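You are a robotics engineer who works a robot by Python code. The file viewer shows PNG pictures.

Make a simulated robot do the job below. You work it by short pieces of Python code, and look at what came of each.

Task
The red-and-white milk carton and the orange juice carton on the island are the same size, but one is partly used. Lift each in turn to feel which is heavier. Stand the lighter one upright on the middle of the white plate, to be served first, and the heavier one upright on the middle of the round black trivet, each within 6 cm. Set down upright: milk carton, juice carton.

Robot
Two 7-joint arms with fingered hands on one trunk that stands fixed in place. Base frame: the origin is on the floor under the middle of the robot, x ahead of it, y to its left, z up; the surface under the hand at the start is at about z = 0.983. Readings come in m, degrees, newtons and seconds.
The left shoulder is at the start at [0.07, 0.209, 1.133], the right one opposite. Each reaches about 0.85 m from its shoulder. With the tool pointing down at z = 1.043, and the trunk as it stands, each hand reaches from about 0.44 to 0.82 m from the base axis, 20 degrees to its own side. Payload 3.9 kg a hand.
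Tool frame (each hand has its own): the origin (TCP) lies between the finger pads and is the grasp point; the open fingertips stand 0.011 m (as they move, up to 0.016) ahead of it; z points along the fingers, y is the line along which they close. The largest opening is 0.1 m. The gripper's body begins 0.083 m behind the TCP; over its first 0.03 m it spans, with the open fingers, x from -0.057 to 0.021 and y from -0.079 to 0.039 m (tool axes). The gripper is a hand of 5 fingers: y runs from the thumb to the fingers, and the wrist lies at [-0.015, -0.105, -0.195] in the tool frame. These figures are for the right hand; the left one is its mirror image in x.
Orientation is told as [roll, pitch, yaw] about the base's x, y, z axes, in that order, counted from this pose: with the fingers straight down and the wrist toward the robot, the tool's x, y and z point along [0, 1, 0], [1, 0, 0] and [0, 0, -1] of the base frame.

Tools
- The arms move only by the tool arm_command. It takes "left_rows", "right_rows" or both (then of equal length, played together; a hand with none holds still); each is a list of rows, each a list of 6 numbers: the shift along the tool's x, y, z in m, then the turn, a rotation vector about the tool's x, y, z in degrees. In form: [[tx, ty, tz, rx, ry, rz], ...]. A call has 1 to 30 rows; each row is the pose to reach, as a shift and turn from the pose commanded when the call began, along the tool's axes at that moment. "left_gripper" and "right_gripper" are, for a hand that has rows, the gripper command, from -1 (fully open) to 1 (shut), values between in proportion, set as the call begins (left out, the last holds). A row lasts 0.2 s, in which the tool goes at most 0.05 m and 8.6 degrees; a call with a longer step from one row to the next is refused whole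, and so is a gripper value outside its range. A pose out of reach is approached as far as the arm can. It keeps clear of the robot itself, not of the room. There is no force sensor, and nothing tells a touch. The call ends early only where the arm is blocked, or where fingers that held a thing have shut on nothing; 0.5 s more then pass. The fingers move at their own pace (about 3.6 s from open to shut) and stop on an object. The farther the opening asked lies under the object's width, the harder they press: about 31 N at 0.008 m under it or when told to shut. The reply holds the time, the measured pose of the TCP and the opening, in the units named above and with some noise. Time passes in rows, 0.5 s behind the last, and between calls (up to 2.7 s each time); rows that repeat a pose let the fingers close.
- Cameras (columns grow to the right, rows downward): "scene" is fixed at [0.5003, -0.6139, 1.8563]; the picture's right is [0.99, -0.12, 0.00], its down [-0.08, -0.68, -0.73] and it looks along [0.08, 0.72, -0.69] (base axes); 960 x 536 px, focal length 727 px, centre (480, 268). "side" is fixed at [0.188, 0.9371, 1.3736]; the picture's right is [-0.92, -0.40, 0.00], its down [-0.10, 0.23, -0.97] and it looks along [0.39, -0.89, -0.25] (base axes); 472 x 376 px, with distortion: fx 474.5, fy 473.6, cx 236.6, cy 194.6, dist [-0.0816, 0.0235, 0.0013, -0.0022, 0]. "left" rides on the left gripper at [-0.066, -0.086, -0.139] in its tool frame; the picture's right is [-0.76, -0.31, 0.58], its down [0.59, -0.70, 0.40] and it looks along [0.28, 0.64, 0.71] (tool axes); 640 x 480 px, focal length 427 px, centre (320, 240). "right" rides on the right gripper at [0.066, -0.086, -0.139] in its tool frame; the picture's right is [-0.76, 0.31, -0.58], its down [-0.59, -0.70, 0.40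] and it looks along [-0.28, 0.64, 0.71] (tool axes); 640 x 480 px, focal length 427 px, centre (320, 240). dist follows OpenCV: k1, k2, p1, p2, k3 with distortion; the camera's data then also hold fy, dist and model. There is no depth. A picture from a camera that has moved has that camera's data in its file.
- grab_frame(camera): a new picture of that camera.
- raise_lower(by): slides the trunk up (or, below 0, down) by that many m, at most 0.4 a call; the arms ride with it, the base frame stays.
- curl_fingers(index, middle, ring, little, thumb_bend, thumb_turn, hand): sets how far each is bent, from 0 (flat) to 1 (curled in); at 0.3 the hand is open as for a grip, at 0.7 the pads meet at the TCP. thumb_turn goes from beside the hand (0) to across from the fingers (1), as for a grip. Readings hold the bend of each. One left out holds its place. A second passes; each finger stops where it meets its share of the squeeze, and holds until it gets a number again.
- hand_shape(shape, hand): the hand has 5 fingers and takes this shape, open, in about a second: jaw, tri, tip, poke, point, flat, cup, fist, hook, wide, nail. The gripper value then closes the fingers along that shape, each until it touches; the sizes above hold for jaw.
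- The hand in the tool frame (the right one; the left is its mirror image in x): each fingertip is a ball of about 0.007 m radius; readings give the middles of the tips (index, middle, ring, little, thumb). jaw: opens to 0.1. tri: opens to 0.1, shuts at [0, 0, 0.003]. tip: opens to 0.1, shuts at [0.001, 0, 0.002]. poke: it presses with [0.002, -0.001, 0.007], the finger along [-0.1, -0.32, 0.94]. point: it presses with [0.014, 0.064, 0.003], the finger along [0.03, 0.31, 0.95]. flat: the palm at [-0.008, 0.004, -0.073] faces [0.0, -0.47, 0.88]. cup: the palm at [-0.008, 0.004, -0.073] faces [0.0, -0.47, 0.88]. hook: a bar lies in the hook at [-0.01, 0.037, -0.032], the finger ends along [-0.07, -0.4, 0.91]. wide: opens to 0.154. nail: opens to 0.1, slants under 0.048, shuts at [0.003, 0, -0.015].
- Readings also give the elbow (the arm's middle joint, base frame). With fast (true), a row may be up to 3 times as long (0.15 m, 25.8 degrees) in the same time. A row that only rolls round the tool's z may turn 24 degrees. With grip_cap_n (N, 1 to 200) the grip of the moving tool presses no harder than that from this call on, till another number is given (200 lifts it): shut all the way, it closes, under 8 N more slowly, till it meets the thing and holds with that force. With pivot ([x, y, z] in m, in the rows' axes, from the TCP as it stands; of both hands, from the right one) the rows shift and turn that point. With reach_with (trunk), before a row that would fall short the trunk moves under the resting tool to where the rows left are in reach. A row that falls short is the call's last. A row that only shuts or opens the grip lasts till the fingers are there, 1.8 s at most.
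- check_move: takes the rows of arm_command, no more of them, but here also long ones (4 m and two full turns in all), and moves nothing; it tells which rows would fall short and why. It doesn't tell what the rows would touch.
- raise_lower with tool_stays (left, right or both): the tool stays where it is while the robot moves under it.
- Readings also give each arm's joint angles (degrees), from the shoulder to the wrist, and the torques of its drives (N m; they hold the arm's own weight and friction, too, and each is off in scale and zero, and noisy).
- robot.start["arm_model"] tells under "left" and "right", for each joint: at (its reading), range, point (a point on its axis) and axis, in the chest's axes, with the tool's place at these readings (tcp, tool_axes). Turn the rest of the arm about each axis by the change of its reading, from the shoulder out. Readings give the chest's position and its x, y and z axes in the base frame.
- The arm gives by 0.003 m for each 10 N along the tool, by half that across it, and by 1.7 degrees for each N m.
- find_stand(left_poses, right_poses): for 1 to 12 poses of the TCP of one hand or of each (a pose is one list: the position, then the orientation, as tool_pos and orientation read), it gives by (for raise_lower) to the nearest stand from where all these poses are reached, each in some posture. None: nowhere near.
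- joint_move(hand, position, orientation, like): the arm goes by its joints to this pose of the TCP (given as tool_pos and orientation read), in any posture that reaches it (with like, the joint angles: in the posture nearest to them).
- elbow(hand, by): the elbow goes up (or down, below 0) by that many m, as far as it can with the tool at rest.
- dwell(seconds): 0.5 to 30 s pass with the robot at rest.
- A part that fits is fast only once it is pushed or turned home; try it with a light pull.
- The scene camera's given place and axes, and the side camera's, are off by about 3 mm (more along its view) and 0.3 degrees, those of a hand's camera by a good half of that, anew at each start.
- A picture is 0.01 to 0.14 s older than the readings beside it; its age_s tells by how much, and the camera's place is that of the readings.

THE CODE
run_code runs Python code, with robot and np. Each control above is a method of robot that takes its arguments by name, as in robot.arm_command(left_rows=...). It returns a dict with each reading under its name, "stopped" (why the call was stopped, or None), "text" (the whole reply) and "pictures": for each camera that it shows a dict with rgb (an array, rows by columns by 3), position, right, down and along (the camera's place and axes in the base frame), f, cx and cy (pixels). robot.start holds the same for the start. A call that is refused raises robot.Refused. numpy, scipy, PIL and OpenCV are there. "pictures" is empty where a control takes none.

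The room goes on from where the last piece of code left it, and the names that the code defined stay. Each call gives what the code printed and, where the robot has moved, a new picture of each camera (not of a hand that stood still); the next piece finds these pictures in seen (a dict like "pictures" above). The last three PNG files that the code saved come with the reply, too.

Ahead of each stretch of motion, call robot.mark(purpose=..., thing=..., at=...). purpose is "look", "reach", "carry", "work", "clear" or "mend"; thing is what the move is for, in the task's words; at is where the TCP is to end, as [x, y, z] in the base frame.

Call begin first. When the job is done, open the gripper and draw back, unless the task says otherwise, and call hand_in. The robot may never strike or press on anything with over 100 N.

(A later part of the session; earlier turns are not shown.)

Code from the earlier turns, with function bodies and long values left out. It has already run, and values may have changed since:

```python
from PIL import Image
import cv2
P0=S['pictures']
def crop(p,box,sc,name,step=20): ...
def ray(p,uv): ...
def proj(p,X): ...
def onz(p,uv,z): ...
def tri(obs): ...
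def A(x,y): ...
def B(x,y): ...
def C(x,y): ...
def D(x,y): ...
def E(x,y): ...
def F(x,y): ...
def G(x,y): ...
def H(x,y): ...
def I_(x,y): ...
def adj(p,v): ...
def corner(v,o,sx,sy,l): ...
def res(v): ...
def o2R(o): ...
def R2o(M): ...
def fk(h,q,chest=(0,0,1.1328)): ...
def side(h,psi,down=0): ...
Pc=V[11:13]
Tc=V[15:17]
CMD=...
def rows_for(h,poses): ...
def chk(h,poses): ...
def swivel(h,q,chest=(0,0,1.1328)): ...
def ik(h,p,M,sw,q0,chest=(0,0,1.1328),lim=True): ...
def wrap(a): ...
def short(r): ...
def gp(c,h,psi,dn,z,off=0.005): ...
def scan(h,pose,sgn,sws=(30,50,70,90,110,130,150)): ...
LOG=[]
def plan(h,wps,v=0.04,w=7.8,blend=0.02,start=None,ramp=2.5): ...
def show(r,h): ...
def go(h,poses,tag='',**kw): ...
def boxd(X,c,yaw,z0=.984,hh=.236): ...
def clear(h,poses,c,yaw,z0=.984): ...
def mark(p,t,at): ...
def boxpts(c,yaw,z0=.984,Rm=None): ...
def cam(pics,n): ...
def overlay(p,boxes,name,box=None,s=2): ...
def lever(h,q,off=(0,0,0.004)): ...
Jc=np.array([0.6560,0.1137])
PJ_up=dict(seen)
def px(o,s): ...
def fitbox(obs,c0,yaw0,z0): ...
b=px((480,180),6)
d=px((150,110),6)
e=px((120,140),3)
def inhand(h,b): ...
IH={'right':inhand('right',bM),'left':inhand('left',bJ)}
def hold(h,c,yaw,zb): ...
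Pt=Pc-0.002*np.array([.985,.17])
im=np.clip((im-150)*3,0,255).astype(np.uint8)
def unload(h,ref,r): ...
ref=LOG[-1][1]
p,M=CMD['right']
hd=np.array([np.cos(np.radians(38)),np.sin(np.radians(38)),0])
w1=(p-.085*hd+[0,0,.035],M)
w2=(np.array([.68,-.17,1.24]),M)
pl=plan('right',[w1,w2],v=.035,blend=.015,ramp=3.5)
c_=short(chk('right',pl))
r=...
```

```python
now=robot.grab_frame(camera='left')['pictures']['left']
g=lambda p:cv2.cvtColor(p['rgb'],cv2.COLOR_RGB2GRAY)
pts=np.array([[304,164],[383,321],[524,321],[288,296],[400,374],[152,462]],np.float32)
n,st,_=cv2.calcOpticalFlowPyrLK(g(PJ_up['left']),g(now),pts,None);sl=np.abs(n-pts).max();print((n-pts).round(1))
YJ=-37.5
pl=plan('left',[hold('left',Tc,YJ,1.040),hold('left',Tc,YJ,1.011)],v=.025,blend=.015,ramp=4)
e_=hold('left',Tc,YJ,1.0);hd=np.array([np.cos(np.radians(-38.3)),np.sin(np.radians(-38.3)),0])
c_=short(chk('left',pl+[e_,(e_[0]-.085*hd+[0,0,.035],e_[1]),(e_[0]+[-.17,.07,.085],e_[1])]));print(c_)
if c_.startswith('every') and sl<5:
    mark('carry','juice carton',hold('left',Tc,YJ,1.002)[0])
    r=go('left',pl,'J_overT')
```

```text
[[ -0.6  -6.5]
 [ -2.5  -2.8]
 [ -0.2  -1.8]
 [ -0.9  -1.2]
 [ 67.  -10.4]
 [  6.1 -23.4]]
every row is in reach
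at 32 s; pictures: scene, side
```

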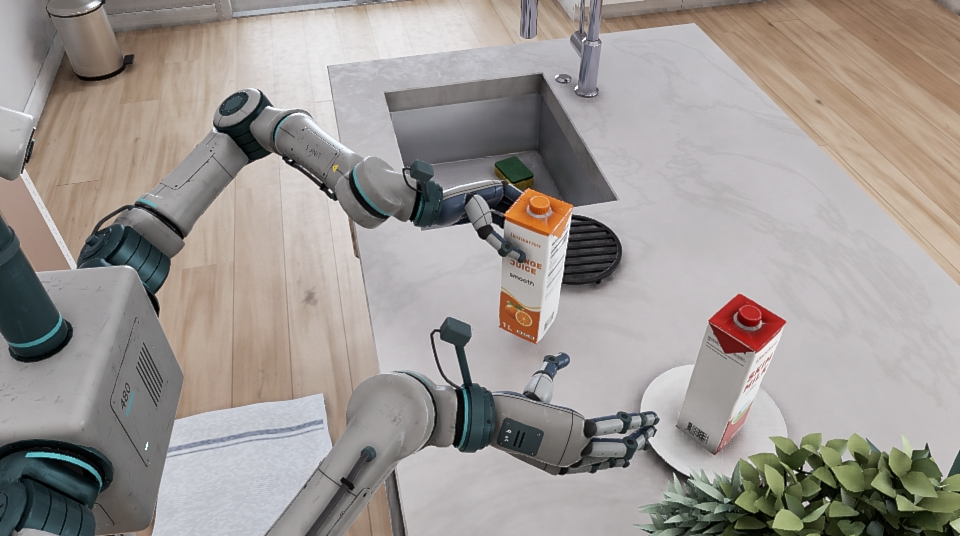

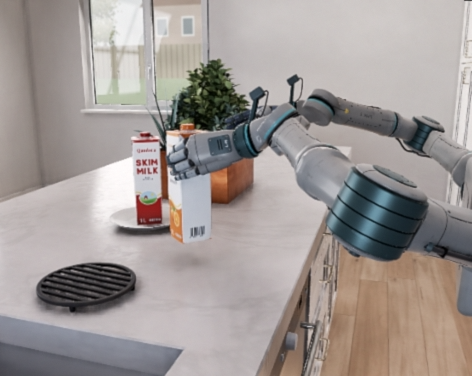

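```python
PN=dict(seen);PN['left']=now
crop(PN['side'],(150,110,320,260),6,'a.png')
crop(PN['left'],(120,140,540,480),3,'b.png')
crop(PN['scene'],(480,180,600,355),6,'c.png')
```

```text
at 32 s; pictures: a.png, b.png, c.png
```

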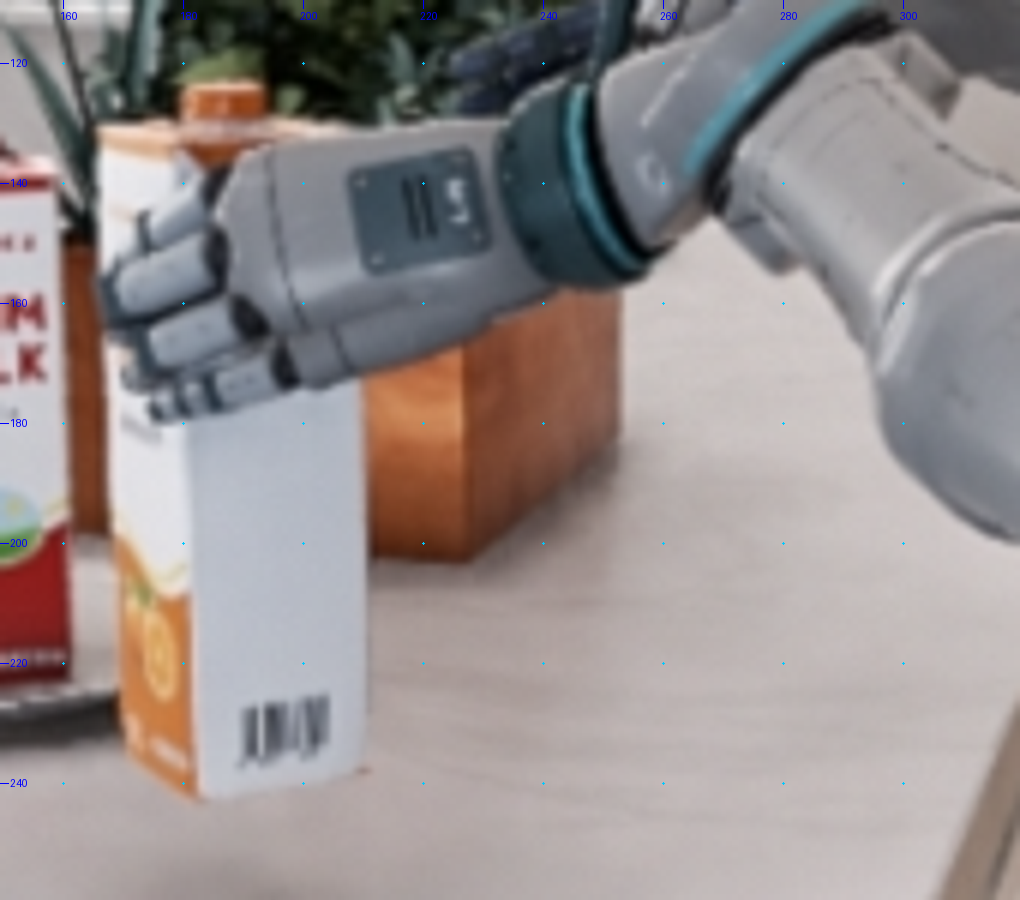

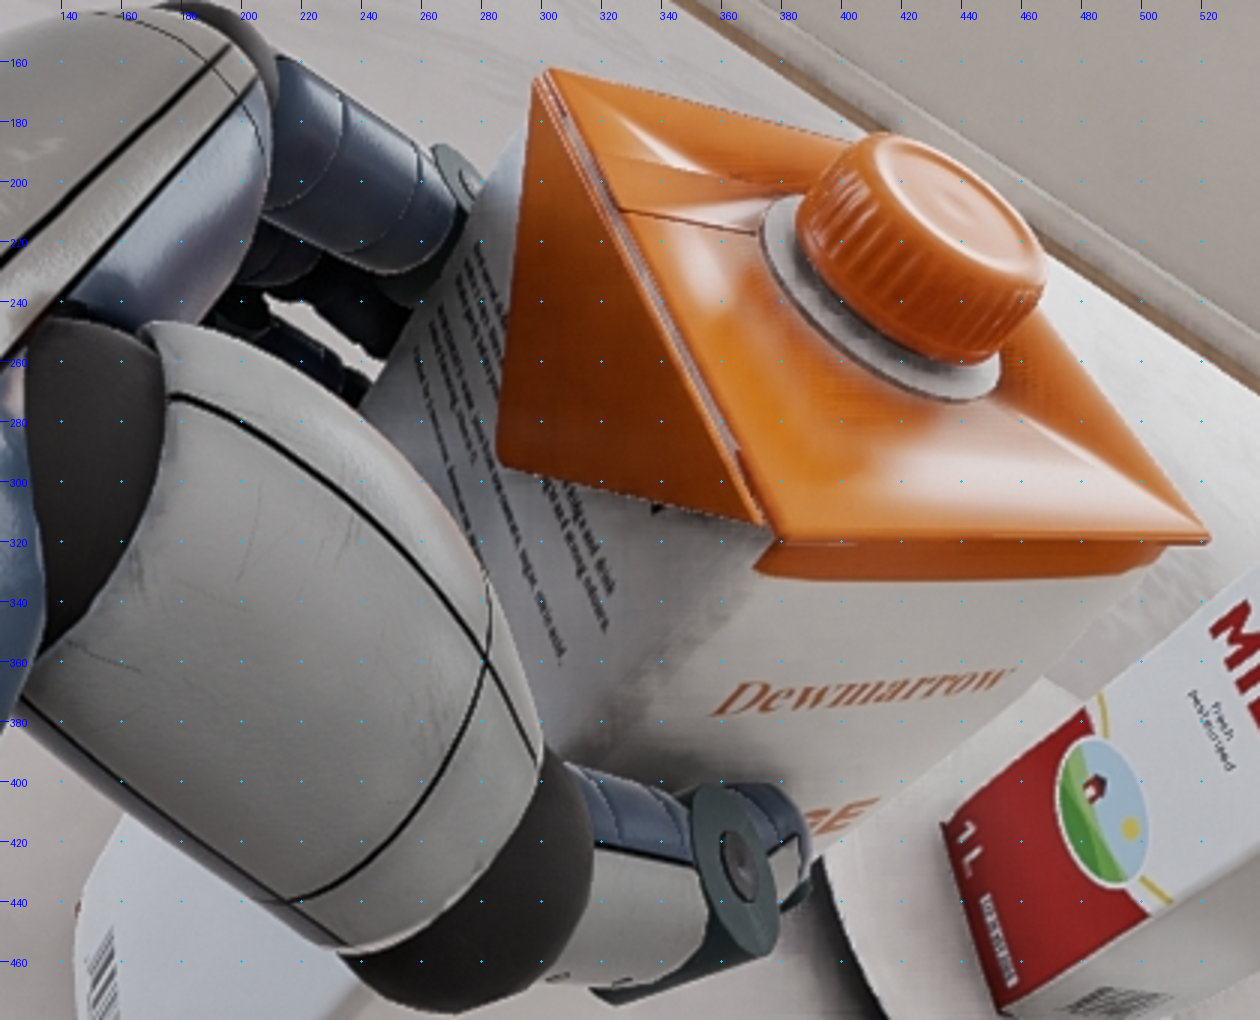

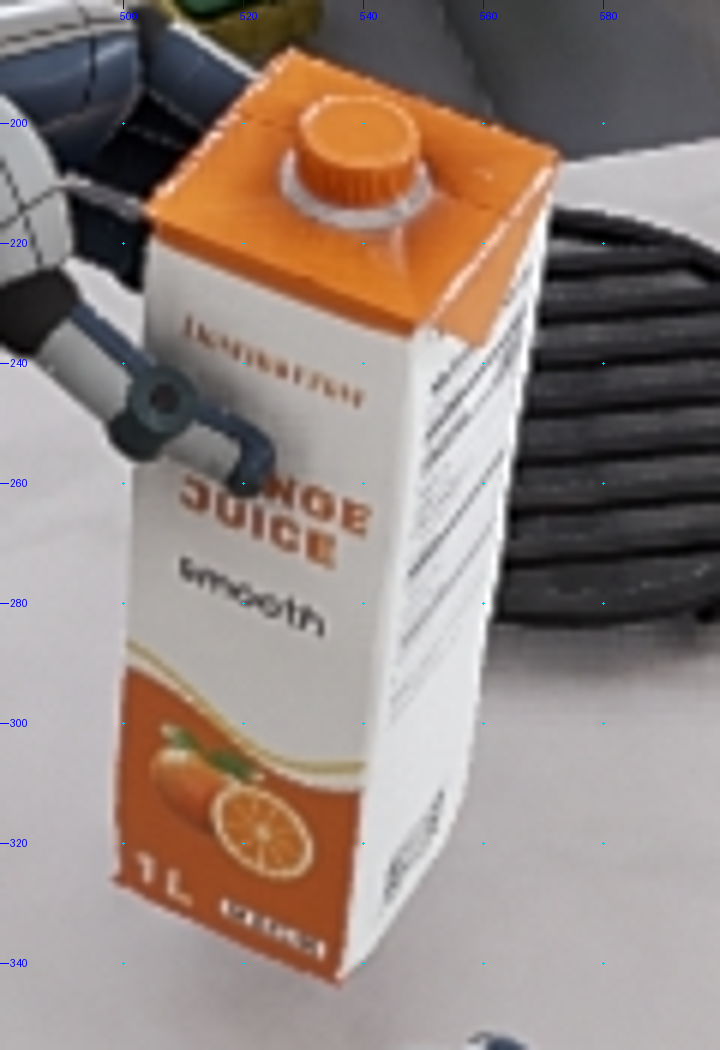

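```python
s_,d_,l_=cam(PN,'scene'),cam(PN,'side'),PN['left']
bJ=fitbox([(s_,(0,0,2),b(359,130)),(s_,(-1,1,1),b(291,46)),(s_,(1,1,1),b(560,154)),(s_,(1,-1,1),b(416,327)),(s_,(-1,-1,1),b(145,210)),(s_,(-1,-1,0),b(113,880)),(s_,(1,-1,0),b(340,986)),
 (l_,(-1,1,1),e(549,67)),(l_,(-1,-1,1),e(779,537)),(l_,(1,-1,1),e(1210,539)),(l_,(-1,1,0),e(76,909)),(d_,(-1,1,0),d(199,802)),(d_,(-1,-1,0),d(368,772)),(d_,(1,1,1),d(97,128))],Jc,-39.1,1.04)
IH['left']=inhand('left',bJ)
pl=plan('left',[hold('left',Tc,YJ,1.040),hold('left',Tc,YJ,1.011)],v=.025,blend=.015,ramp=4)
c_=short(chk('left',pl+[hold('left',Tc,YJ,.998)]));print(c_)
if c_.startswith('every'):
    mark('carry','juice carton',hold('left',Tc,YJ,1.002)[0])
    r=go('left',pl,'J_overT')
```

```text
base [0.6518 0.1162 1.0369] rot deg [1.39 1.31 1.5 ] rms 0.6
every row is in reach
t 35.8 stopped None chest [0.0017, 0.0014, 1.1326]
  tool_pos [0.76, 0.3198, 1.182]
  orientation [-66.8, 0.6, 50.9]
  width 0.0571
  bend [0.44, 0.45, 0.46, 0.49, 0.5, 1.0]
  joint angles [112.0, 60.3, 78.1, 81.4, -107.0, -39.7, 124.7]
  joint torques [22.39, -4.91, 14.58, -2.38, -0.74, 2.04, 0.38]
  elbow [0.2287, 0.4478, 1.1924]
  cmd [0.7607 0.3197 1.1811] [-66.9   0.2  51. ] err mm [-0.7  0.1  0.9] rot [-0.23  0.31 -0.1 ]
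  ! left joints allow a turn about the tool's z of [110.0, -80.0]
at 36 s; pictures: scene, left, side
```

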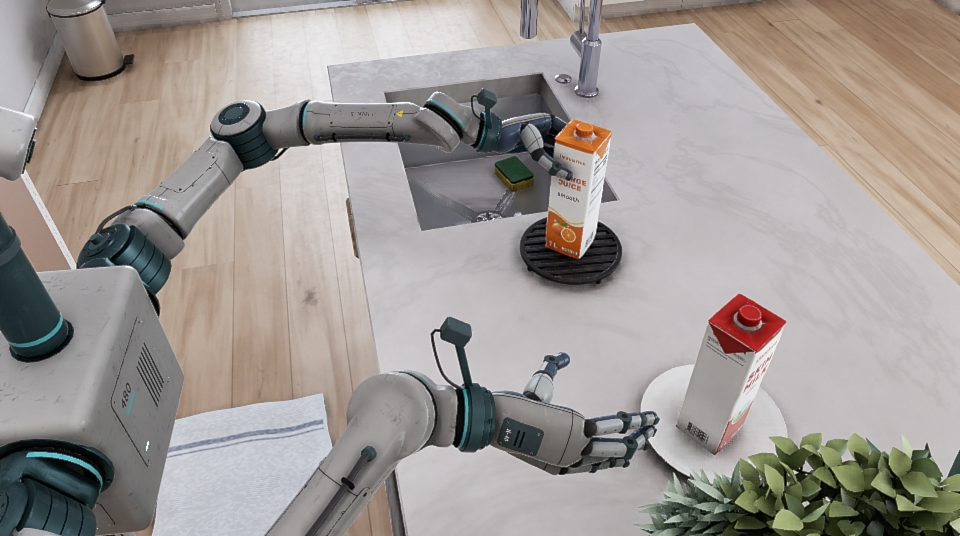

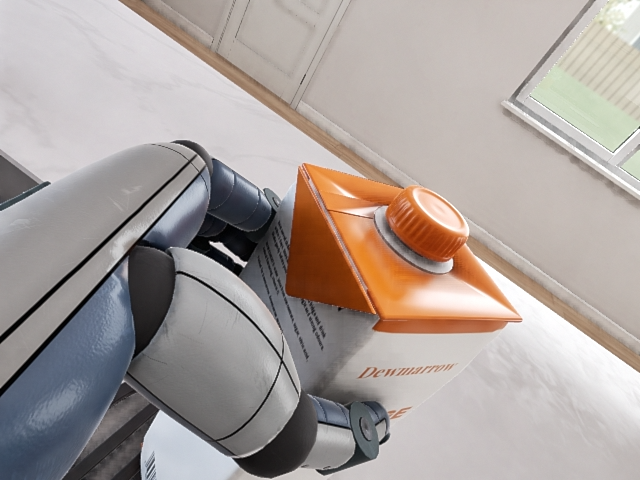

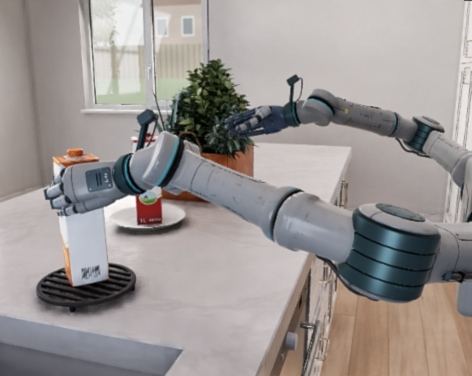

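```python
overlay(cam(seen,'scene'),[boxpts(Tc,YJ,1.011)],'a.png',(505,110,635,295),6)
overlay(cam(seen,'side'),[boxpts(Tc,YJ,1.011)],'b.png',(25,140,145,320),6)
```

```text
at 36 s; pictures: a.png, b.png
```

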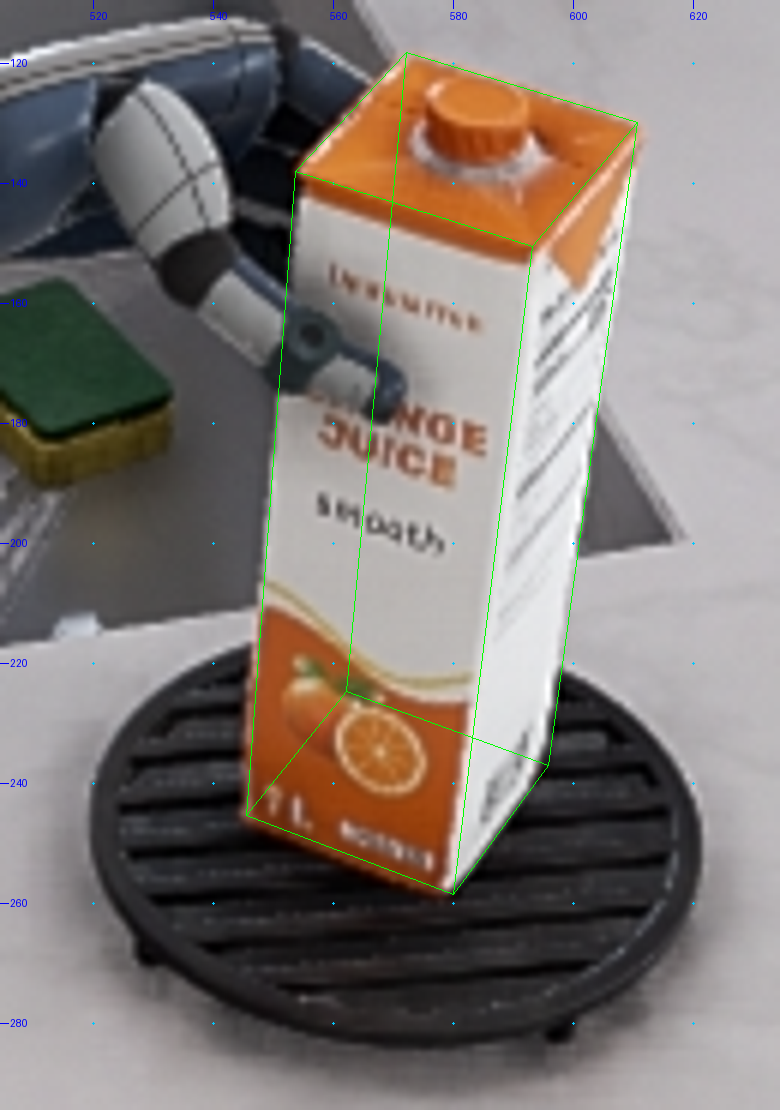

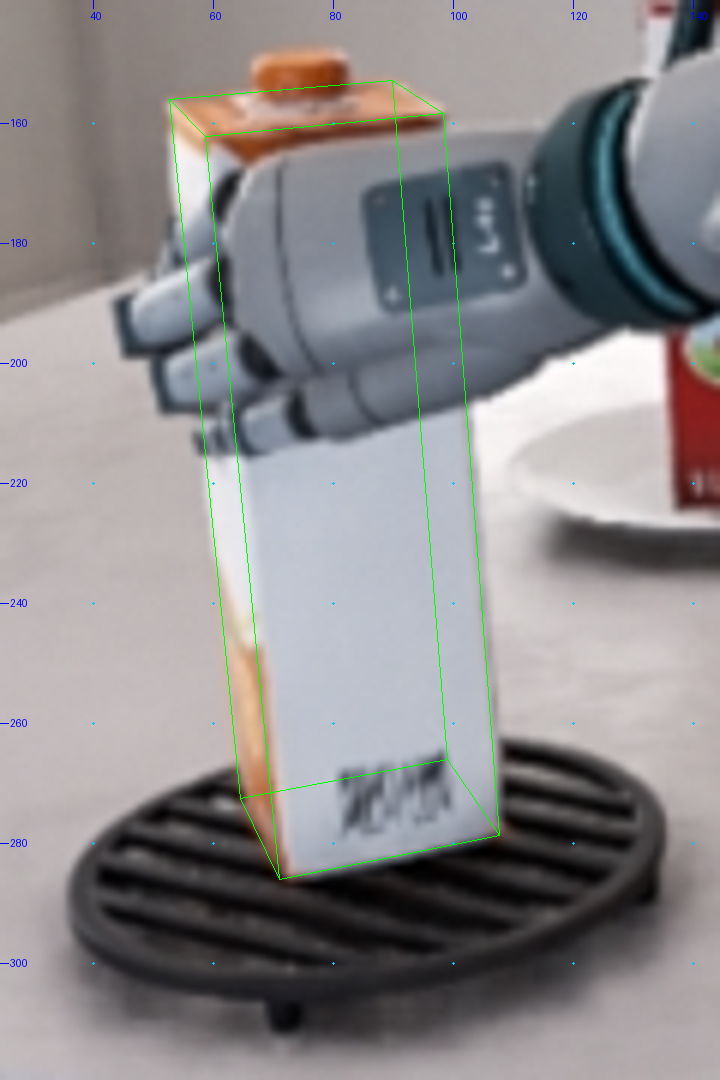

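```python
ref=LOG[-1][1]
for zb in(1.0005,.998,.996):
    r=go('left',plan('left',[hold('left',Tc,YJ,zb)],v=.004,ramp=1),'J_down')
    u=unload('left',ref,r);print(zb,'kg taken off the hand',round(u,2))
    if u>.5 or r['stopped']:break
```

```text
t 36.8 stopped None chest [0.0014, 0.0013, 1.1327]
  tool_pos [0.7607, 0.3191, 1.1737]
  orientation [-67.0, 0.5, 50.9]
  width 0.0571
  bend [0.44, 0.45, 0.45, 0.49, 0.5, 1.0]
  joint angles [111.3, 60.8, 77.7, 82.2, -108.9, -38.7, 126.2]
  joint torques [20.38, -3.96, 13.33, -2.0, -0.78, 1.89, 0.34]
  elbow [0.2265, 0.4479, 1.1869]
  cmd [0.7607 0.3197 1.1706] [-66.9   0.2  51. ] err mm [-0.  -0.6  3.1] rot [-0.27  0.09 -0.1 ]
  ! left joints allow a turn about the tool's z of [110.0, -80.0]
1.0005 kg taken off the hand 0.16
t 37.5 stopped None chest [0.0004, 0.0008, 1.1334]
  tool_pos [0.7578, 0.3205, 1.1719]
  orientation [-66.9, 0.3, 50.9]
  width 0.0571
  bend [0.44, 0.45, 0.45, 0.49, 0.49, 1.0]
  joint angles [111.2, 61.0, 77.5, 82.5, -109.4, -38.6, 126.5]
  joint torques [17.47, -4.62, 11.23, -0.78, -0.49, 1.53, 0.27]
  elbow [0.2234, 0.4473, 1.1842]
  cmd [0.7607 0.3197 1.1681] [-66.9   0.2  51. ] err mm [-2.9  0.8  3.8] rot [-0.06  0.04 -0.1 ]
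  ! left joints allow a turn about the tool's z of [110.0, -80.0]
0.998 kg taken off the hand 0.5
at 38 s; pictures: scene, left, side
```

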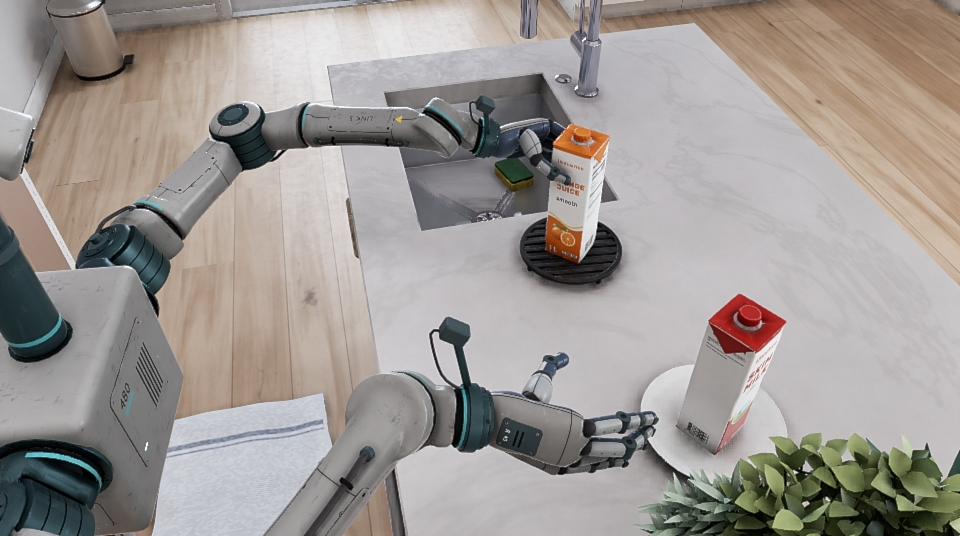

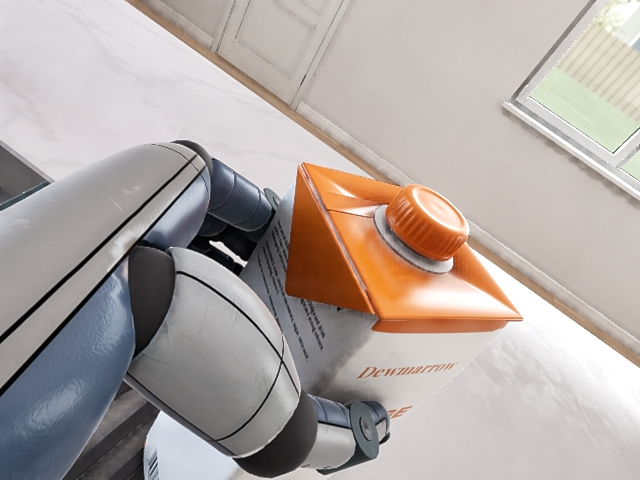

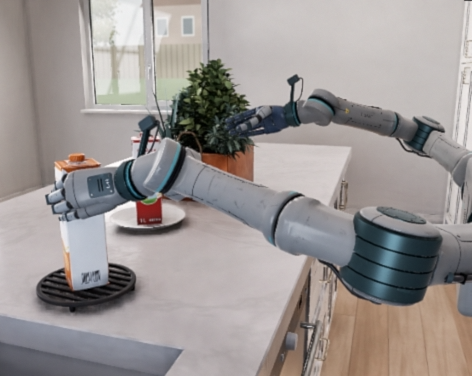

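```python
p,M=CMD['left']
w1=(p-.085*hd+[0,0,.035],M);w2=(np.array([.575,.35,1.255]),M)
pl=plan('left',[w1,w2],v=.033,blend=.015,ramp=3.5)
cl_=clear('left',pl,Tc,YJ,1.002);print(cl_);c_=short(chk('left',pl));print(c_)
mark('clear','juice carton',w2[0])
r=go('left',[CMD['left']],'J_rel',left_gripper=-1)
if c_.startswith('every') and r['left_width']>.092 and cl_.min()>.008:
    r=go('left',pl,'J_back')
```

```text
[0.012 0.015 0.016 0.03  0.049 0.065 0.083 0.101 0.115 0.123 0.126]
every row is in reach
t 39.6 stopped None chest [-0.0002, 0.0005, 1.133]
  tool_pos [0.7595, 0.3191, 1.1687]
  orientation [-66.9, 0.4, 50.7]
  width 0.098
  bend [0.31, 0.3, 0.3, 0.3, 0.32, 0.98]
  joint angles [110.9, 60.6, 77.3, 81.9, -109.6, -37.9, 126.4]
  joint torques [14.95, -3.34, 8.7, -1.21, -0.5, 0.66, 0.07]
  elbow [0.2252, 0.4449, 1.1866]
  cmd [0.7607 0.3197 1.1681] [-66.9   0.2  51. ] err mm [-1.2 -0.6  0.6] rot [-0.13  0.1  -0.3 ]
  ! left joints allow a turn about the tool's z of [110.0, -80.0]
t 42.1 stopped None chest [-0.0005, 0.0005, 1.133]
  tool_pos [0.5745, 0.3499, 1.2552]
  orientation [-67.0, 0.4, 50.9]
  width 0.098
  bend [0.31, 0.3, 0.3, 0.3, 0.32, 0.98]
  joint angles [129.4, 90.0, 82.9, 114.3, -91.3, -64.2, 123.8]
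  joint torques [8.33, -7.92, 7.5, -1.73, -0.41, 0.64, 0.0]
  elbow [0.0941, 0.4959, 1.1476]
  cmd [0.575 0.35  1.255] [-66.9   0.2  51. ] err mm [-0.5 -0.1  0.2] rot [-0.2   0.02 -0.1 ]
  ! left joints allow a turn about the tool's z of [40.0, -50.0]
at 42 s; pictures: scene, left, side
```

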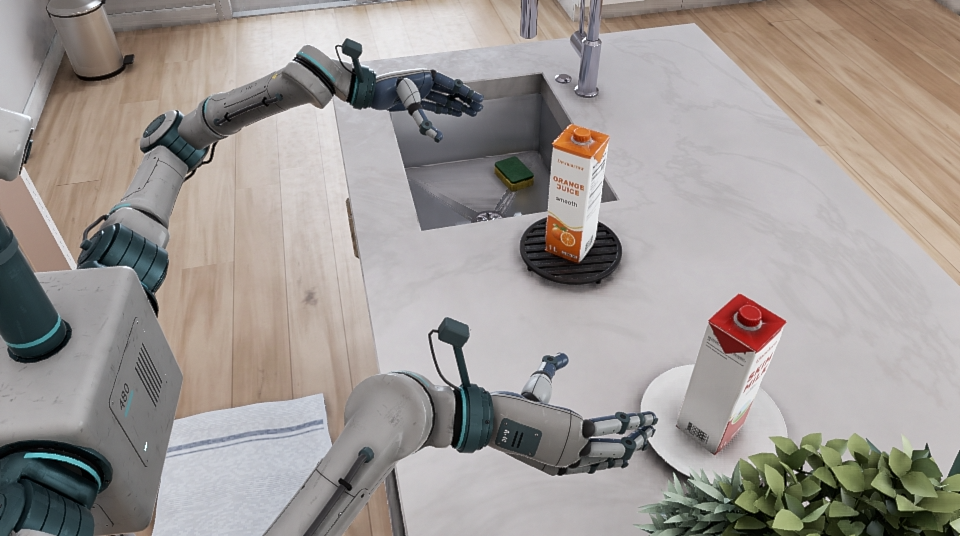

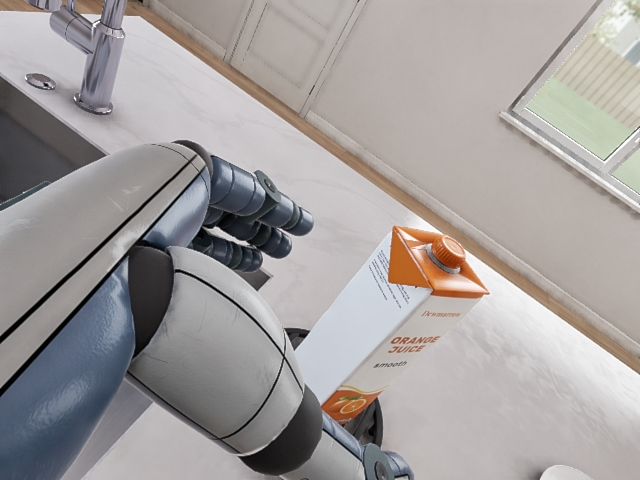

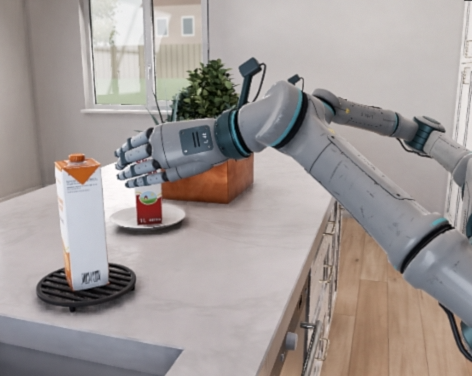

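```python
s_,d_=cam(seen,'scene'),cam(seen,'side')
mb=(onz(s_,(676,425),.989)+onz(s_,(741.5,426),.989))/2; mc=onz(s_,(748.5,313),.989+.2356)
jc,e2=tri([(s_,(582.5,132)),(d_,(76.5,154.5)),(seen['left'],(453,247))])
print('milk base/cap off mm',(mb[:2]-Pc)*1000,(mc[:2]-Pc)*1000,'juice cap off mm',(jc[:2]-Tc)*1000,jc[2],e2)
overlay(s_,[boxpts(Tc,YJ,1.001),boxpts(Pc,37,.989)],'a.png',(490,100,830,500),3)
```

```text
milk base/cap off mm [-2.2214  1.815 ] [-5.7752 -0.5789] juice cap off mm [-1.818  -0.2058] 1.236452719847625 [[-0.4, 0.1], [-0.2, 0.8], [1.8, -1.0]]
at 42 s; pictures: a.png
```

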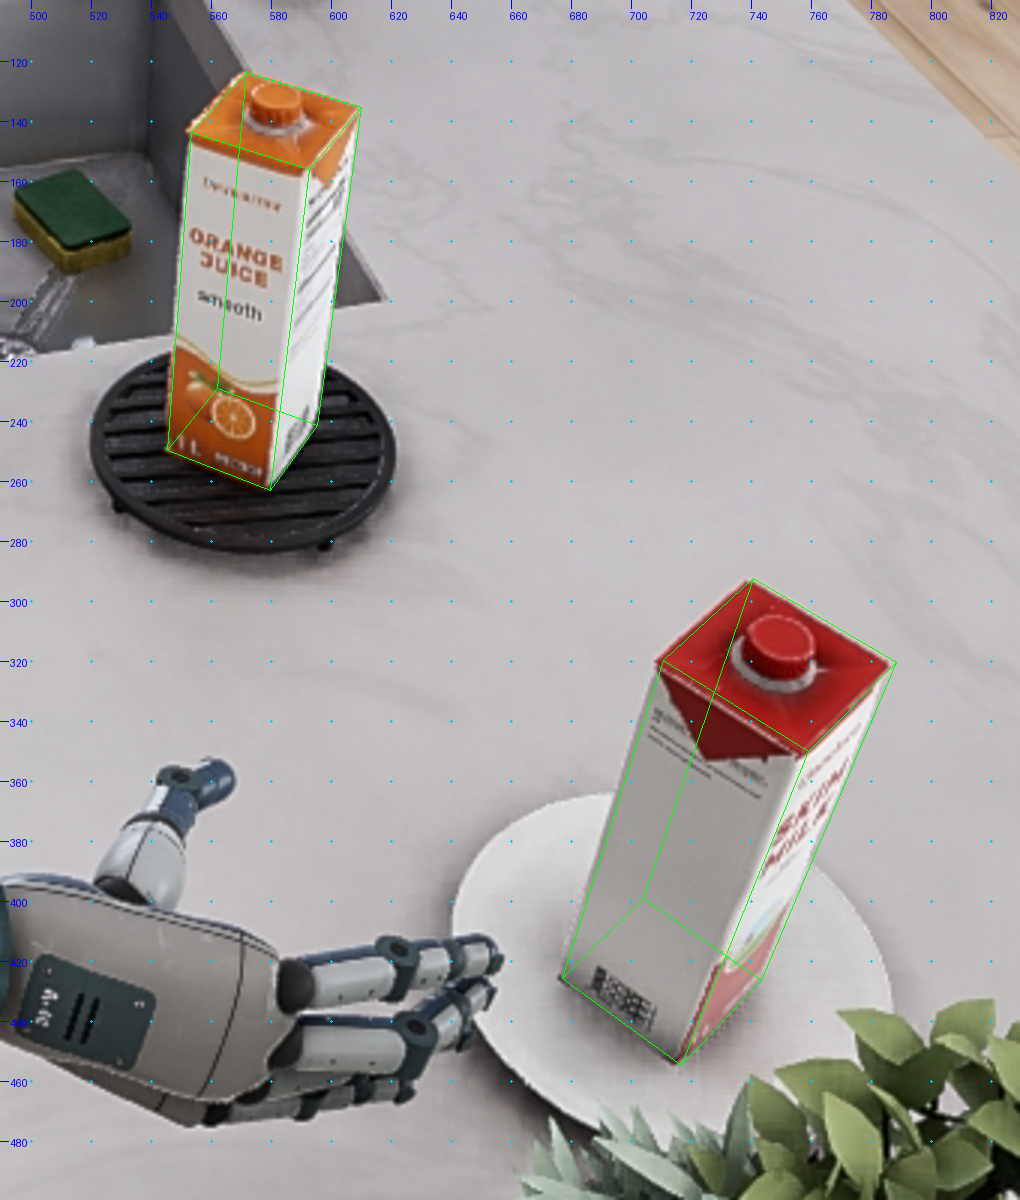

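Request:
hand_in()

```text
Handed in.
```

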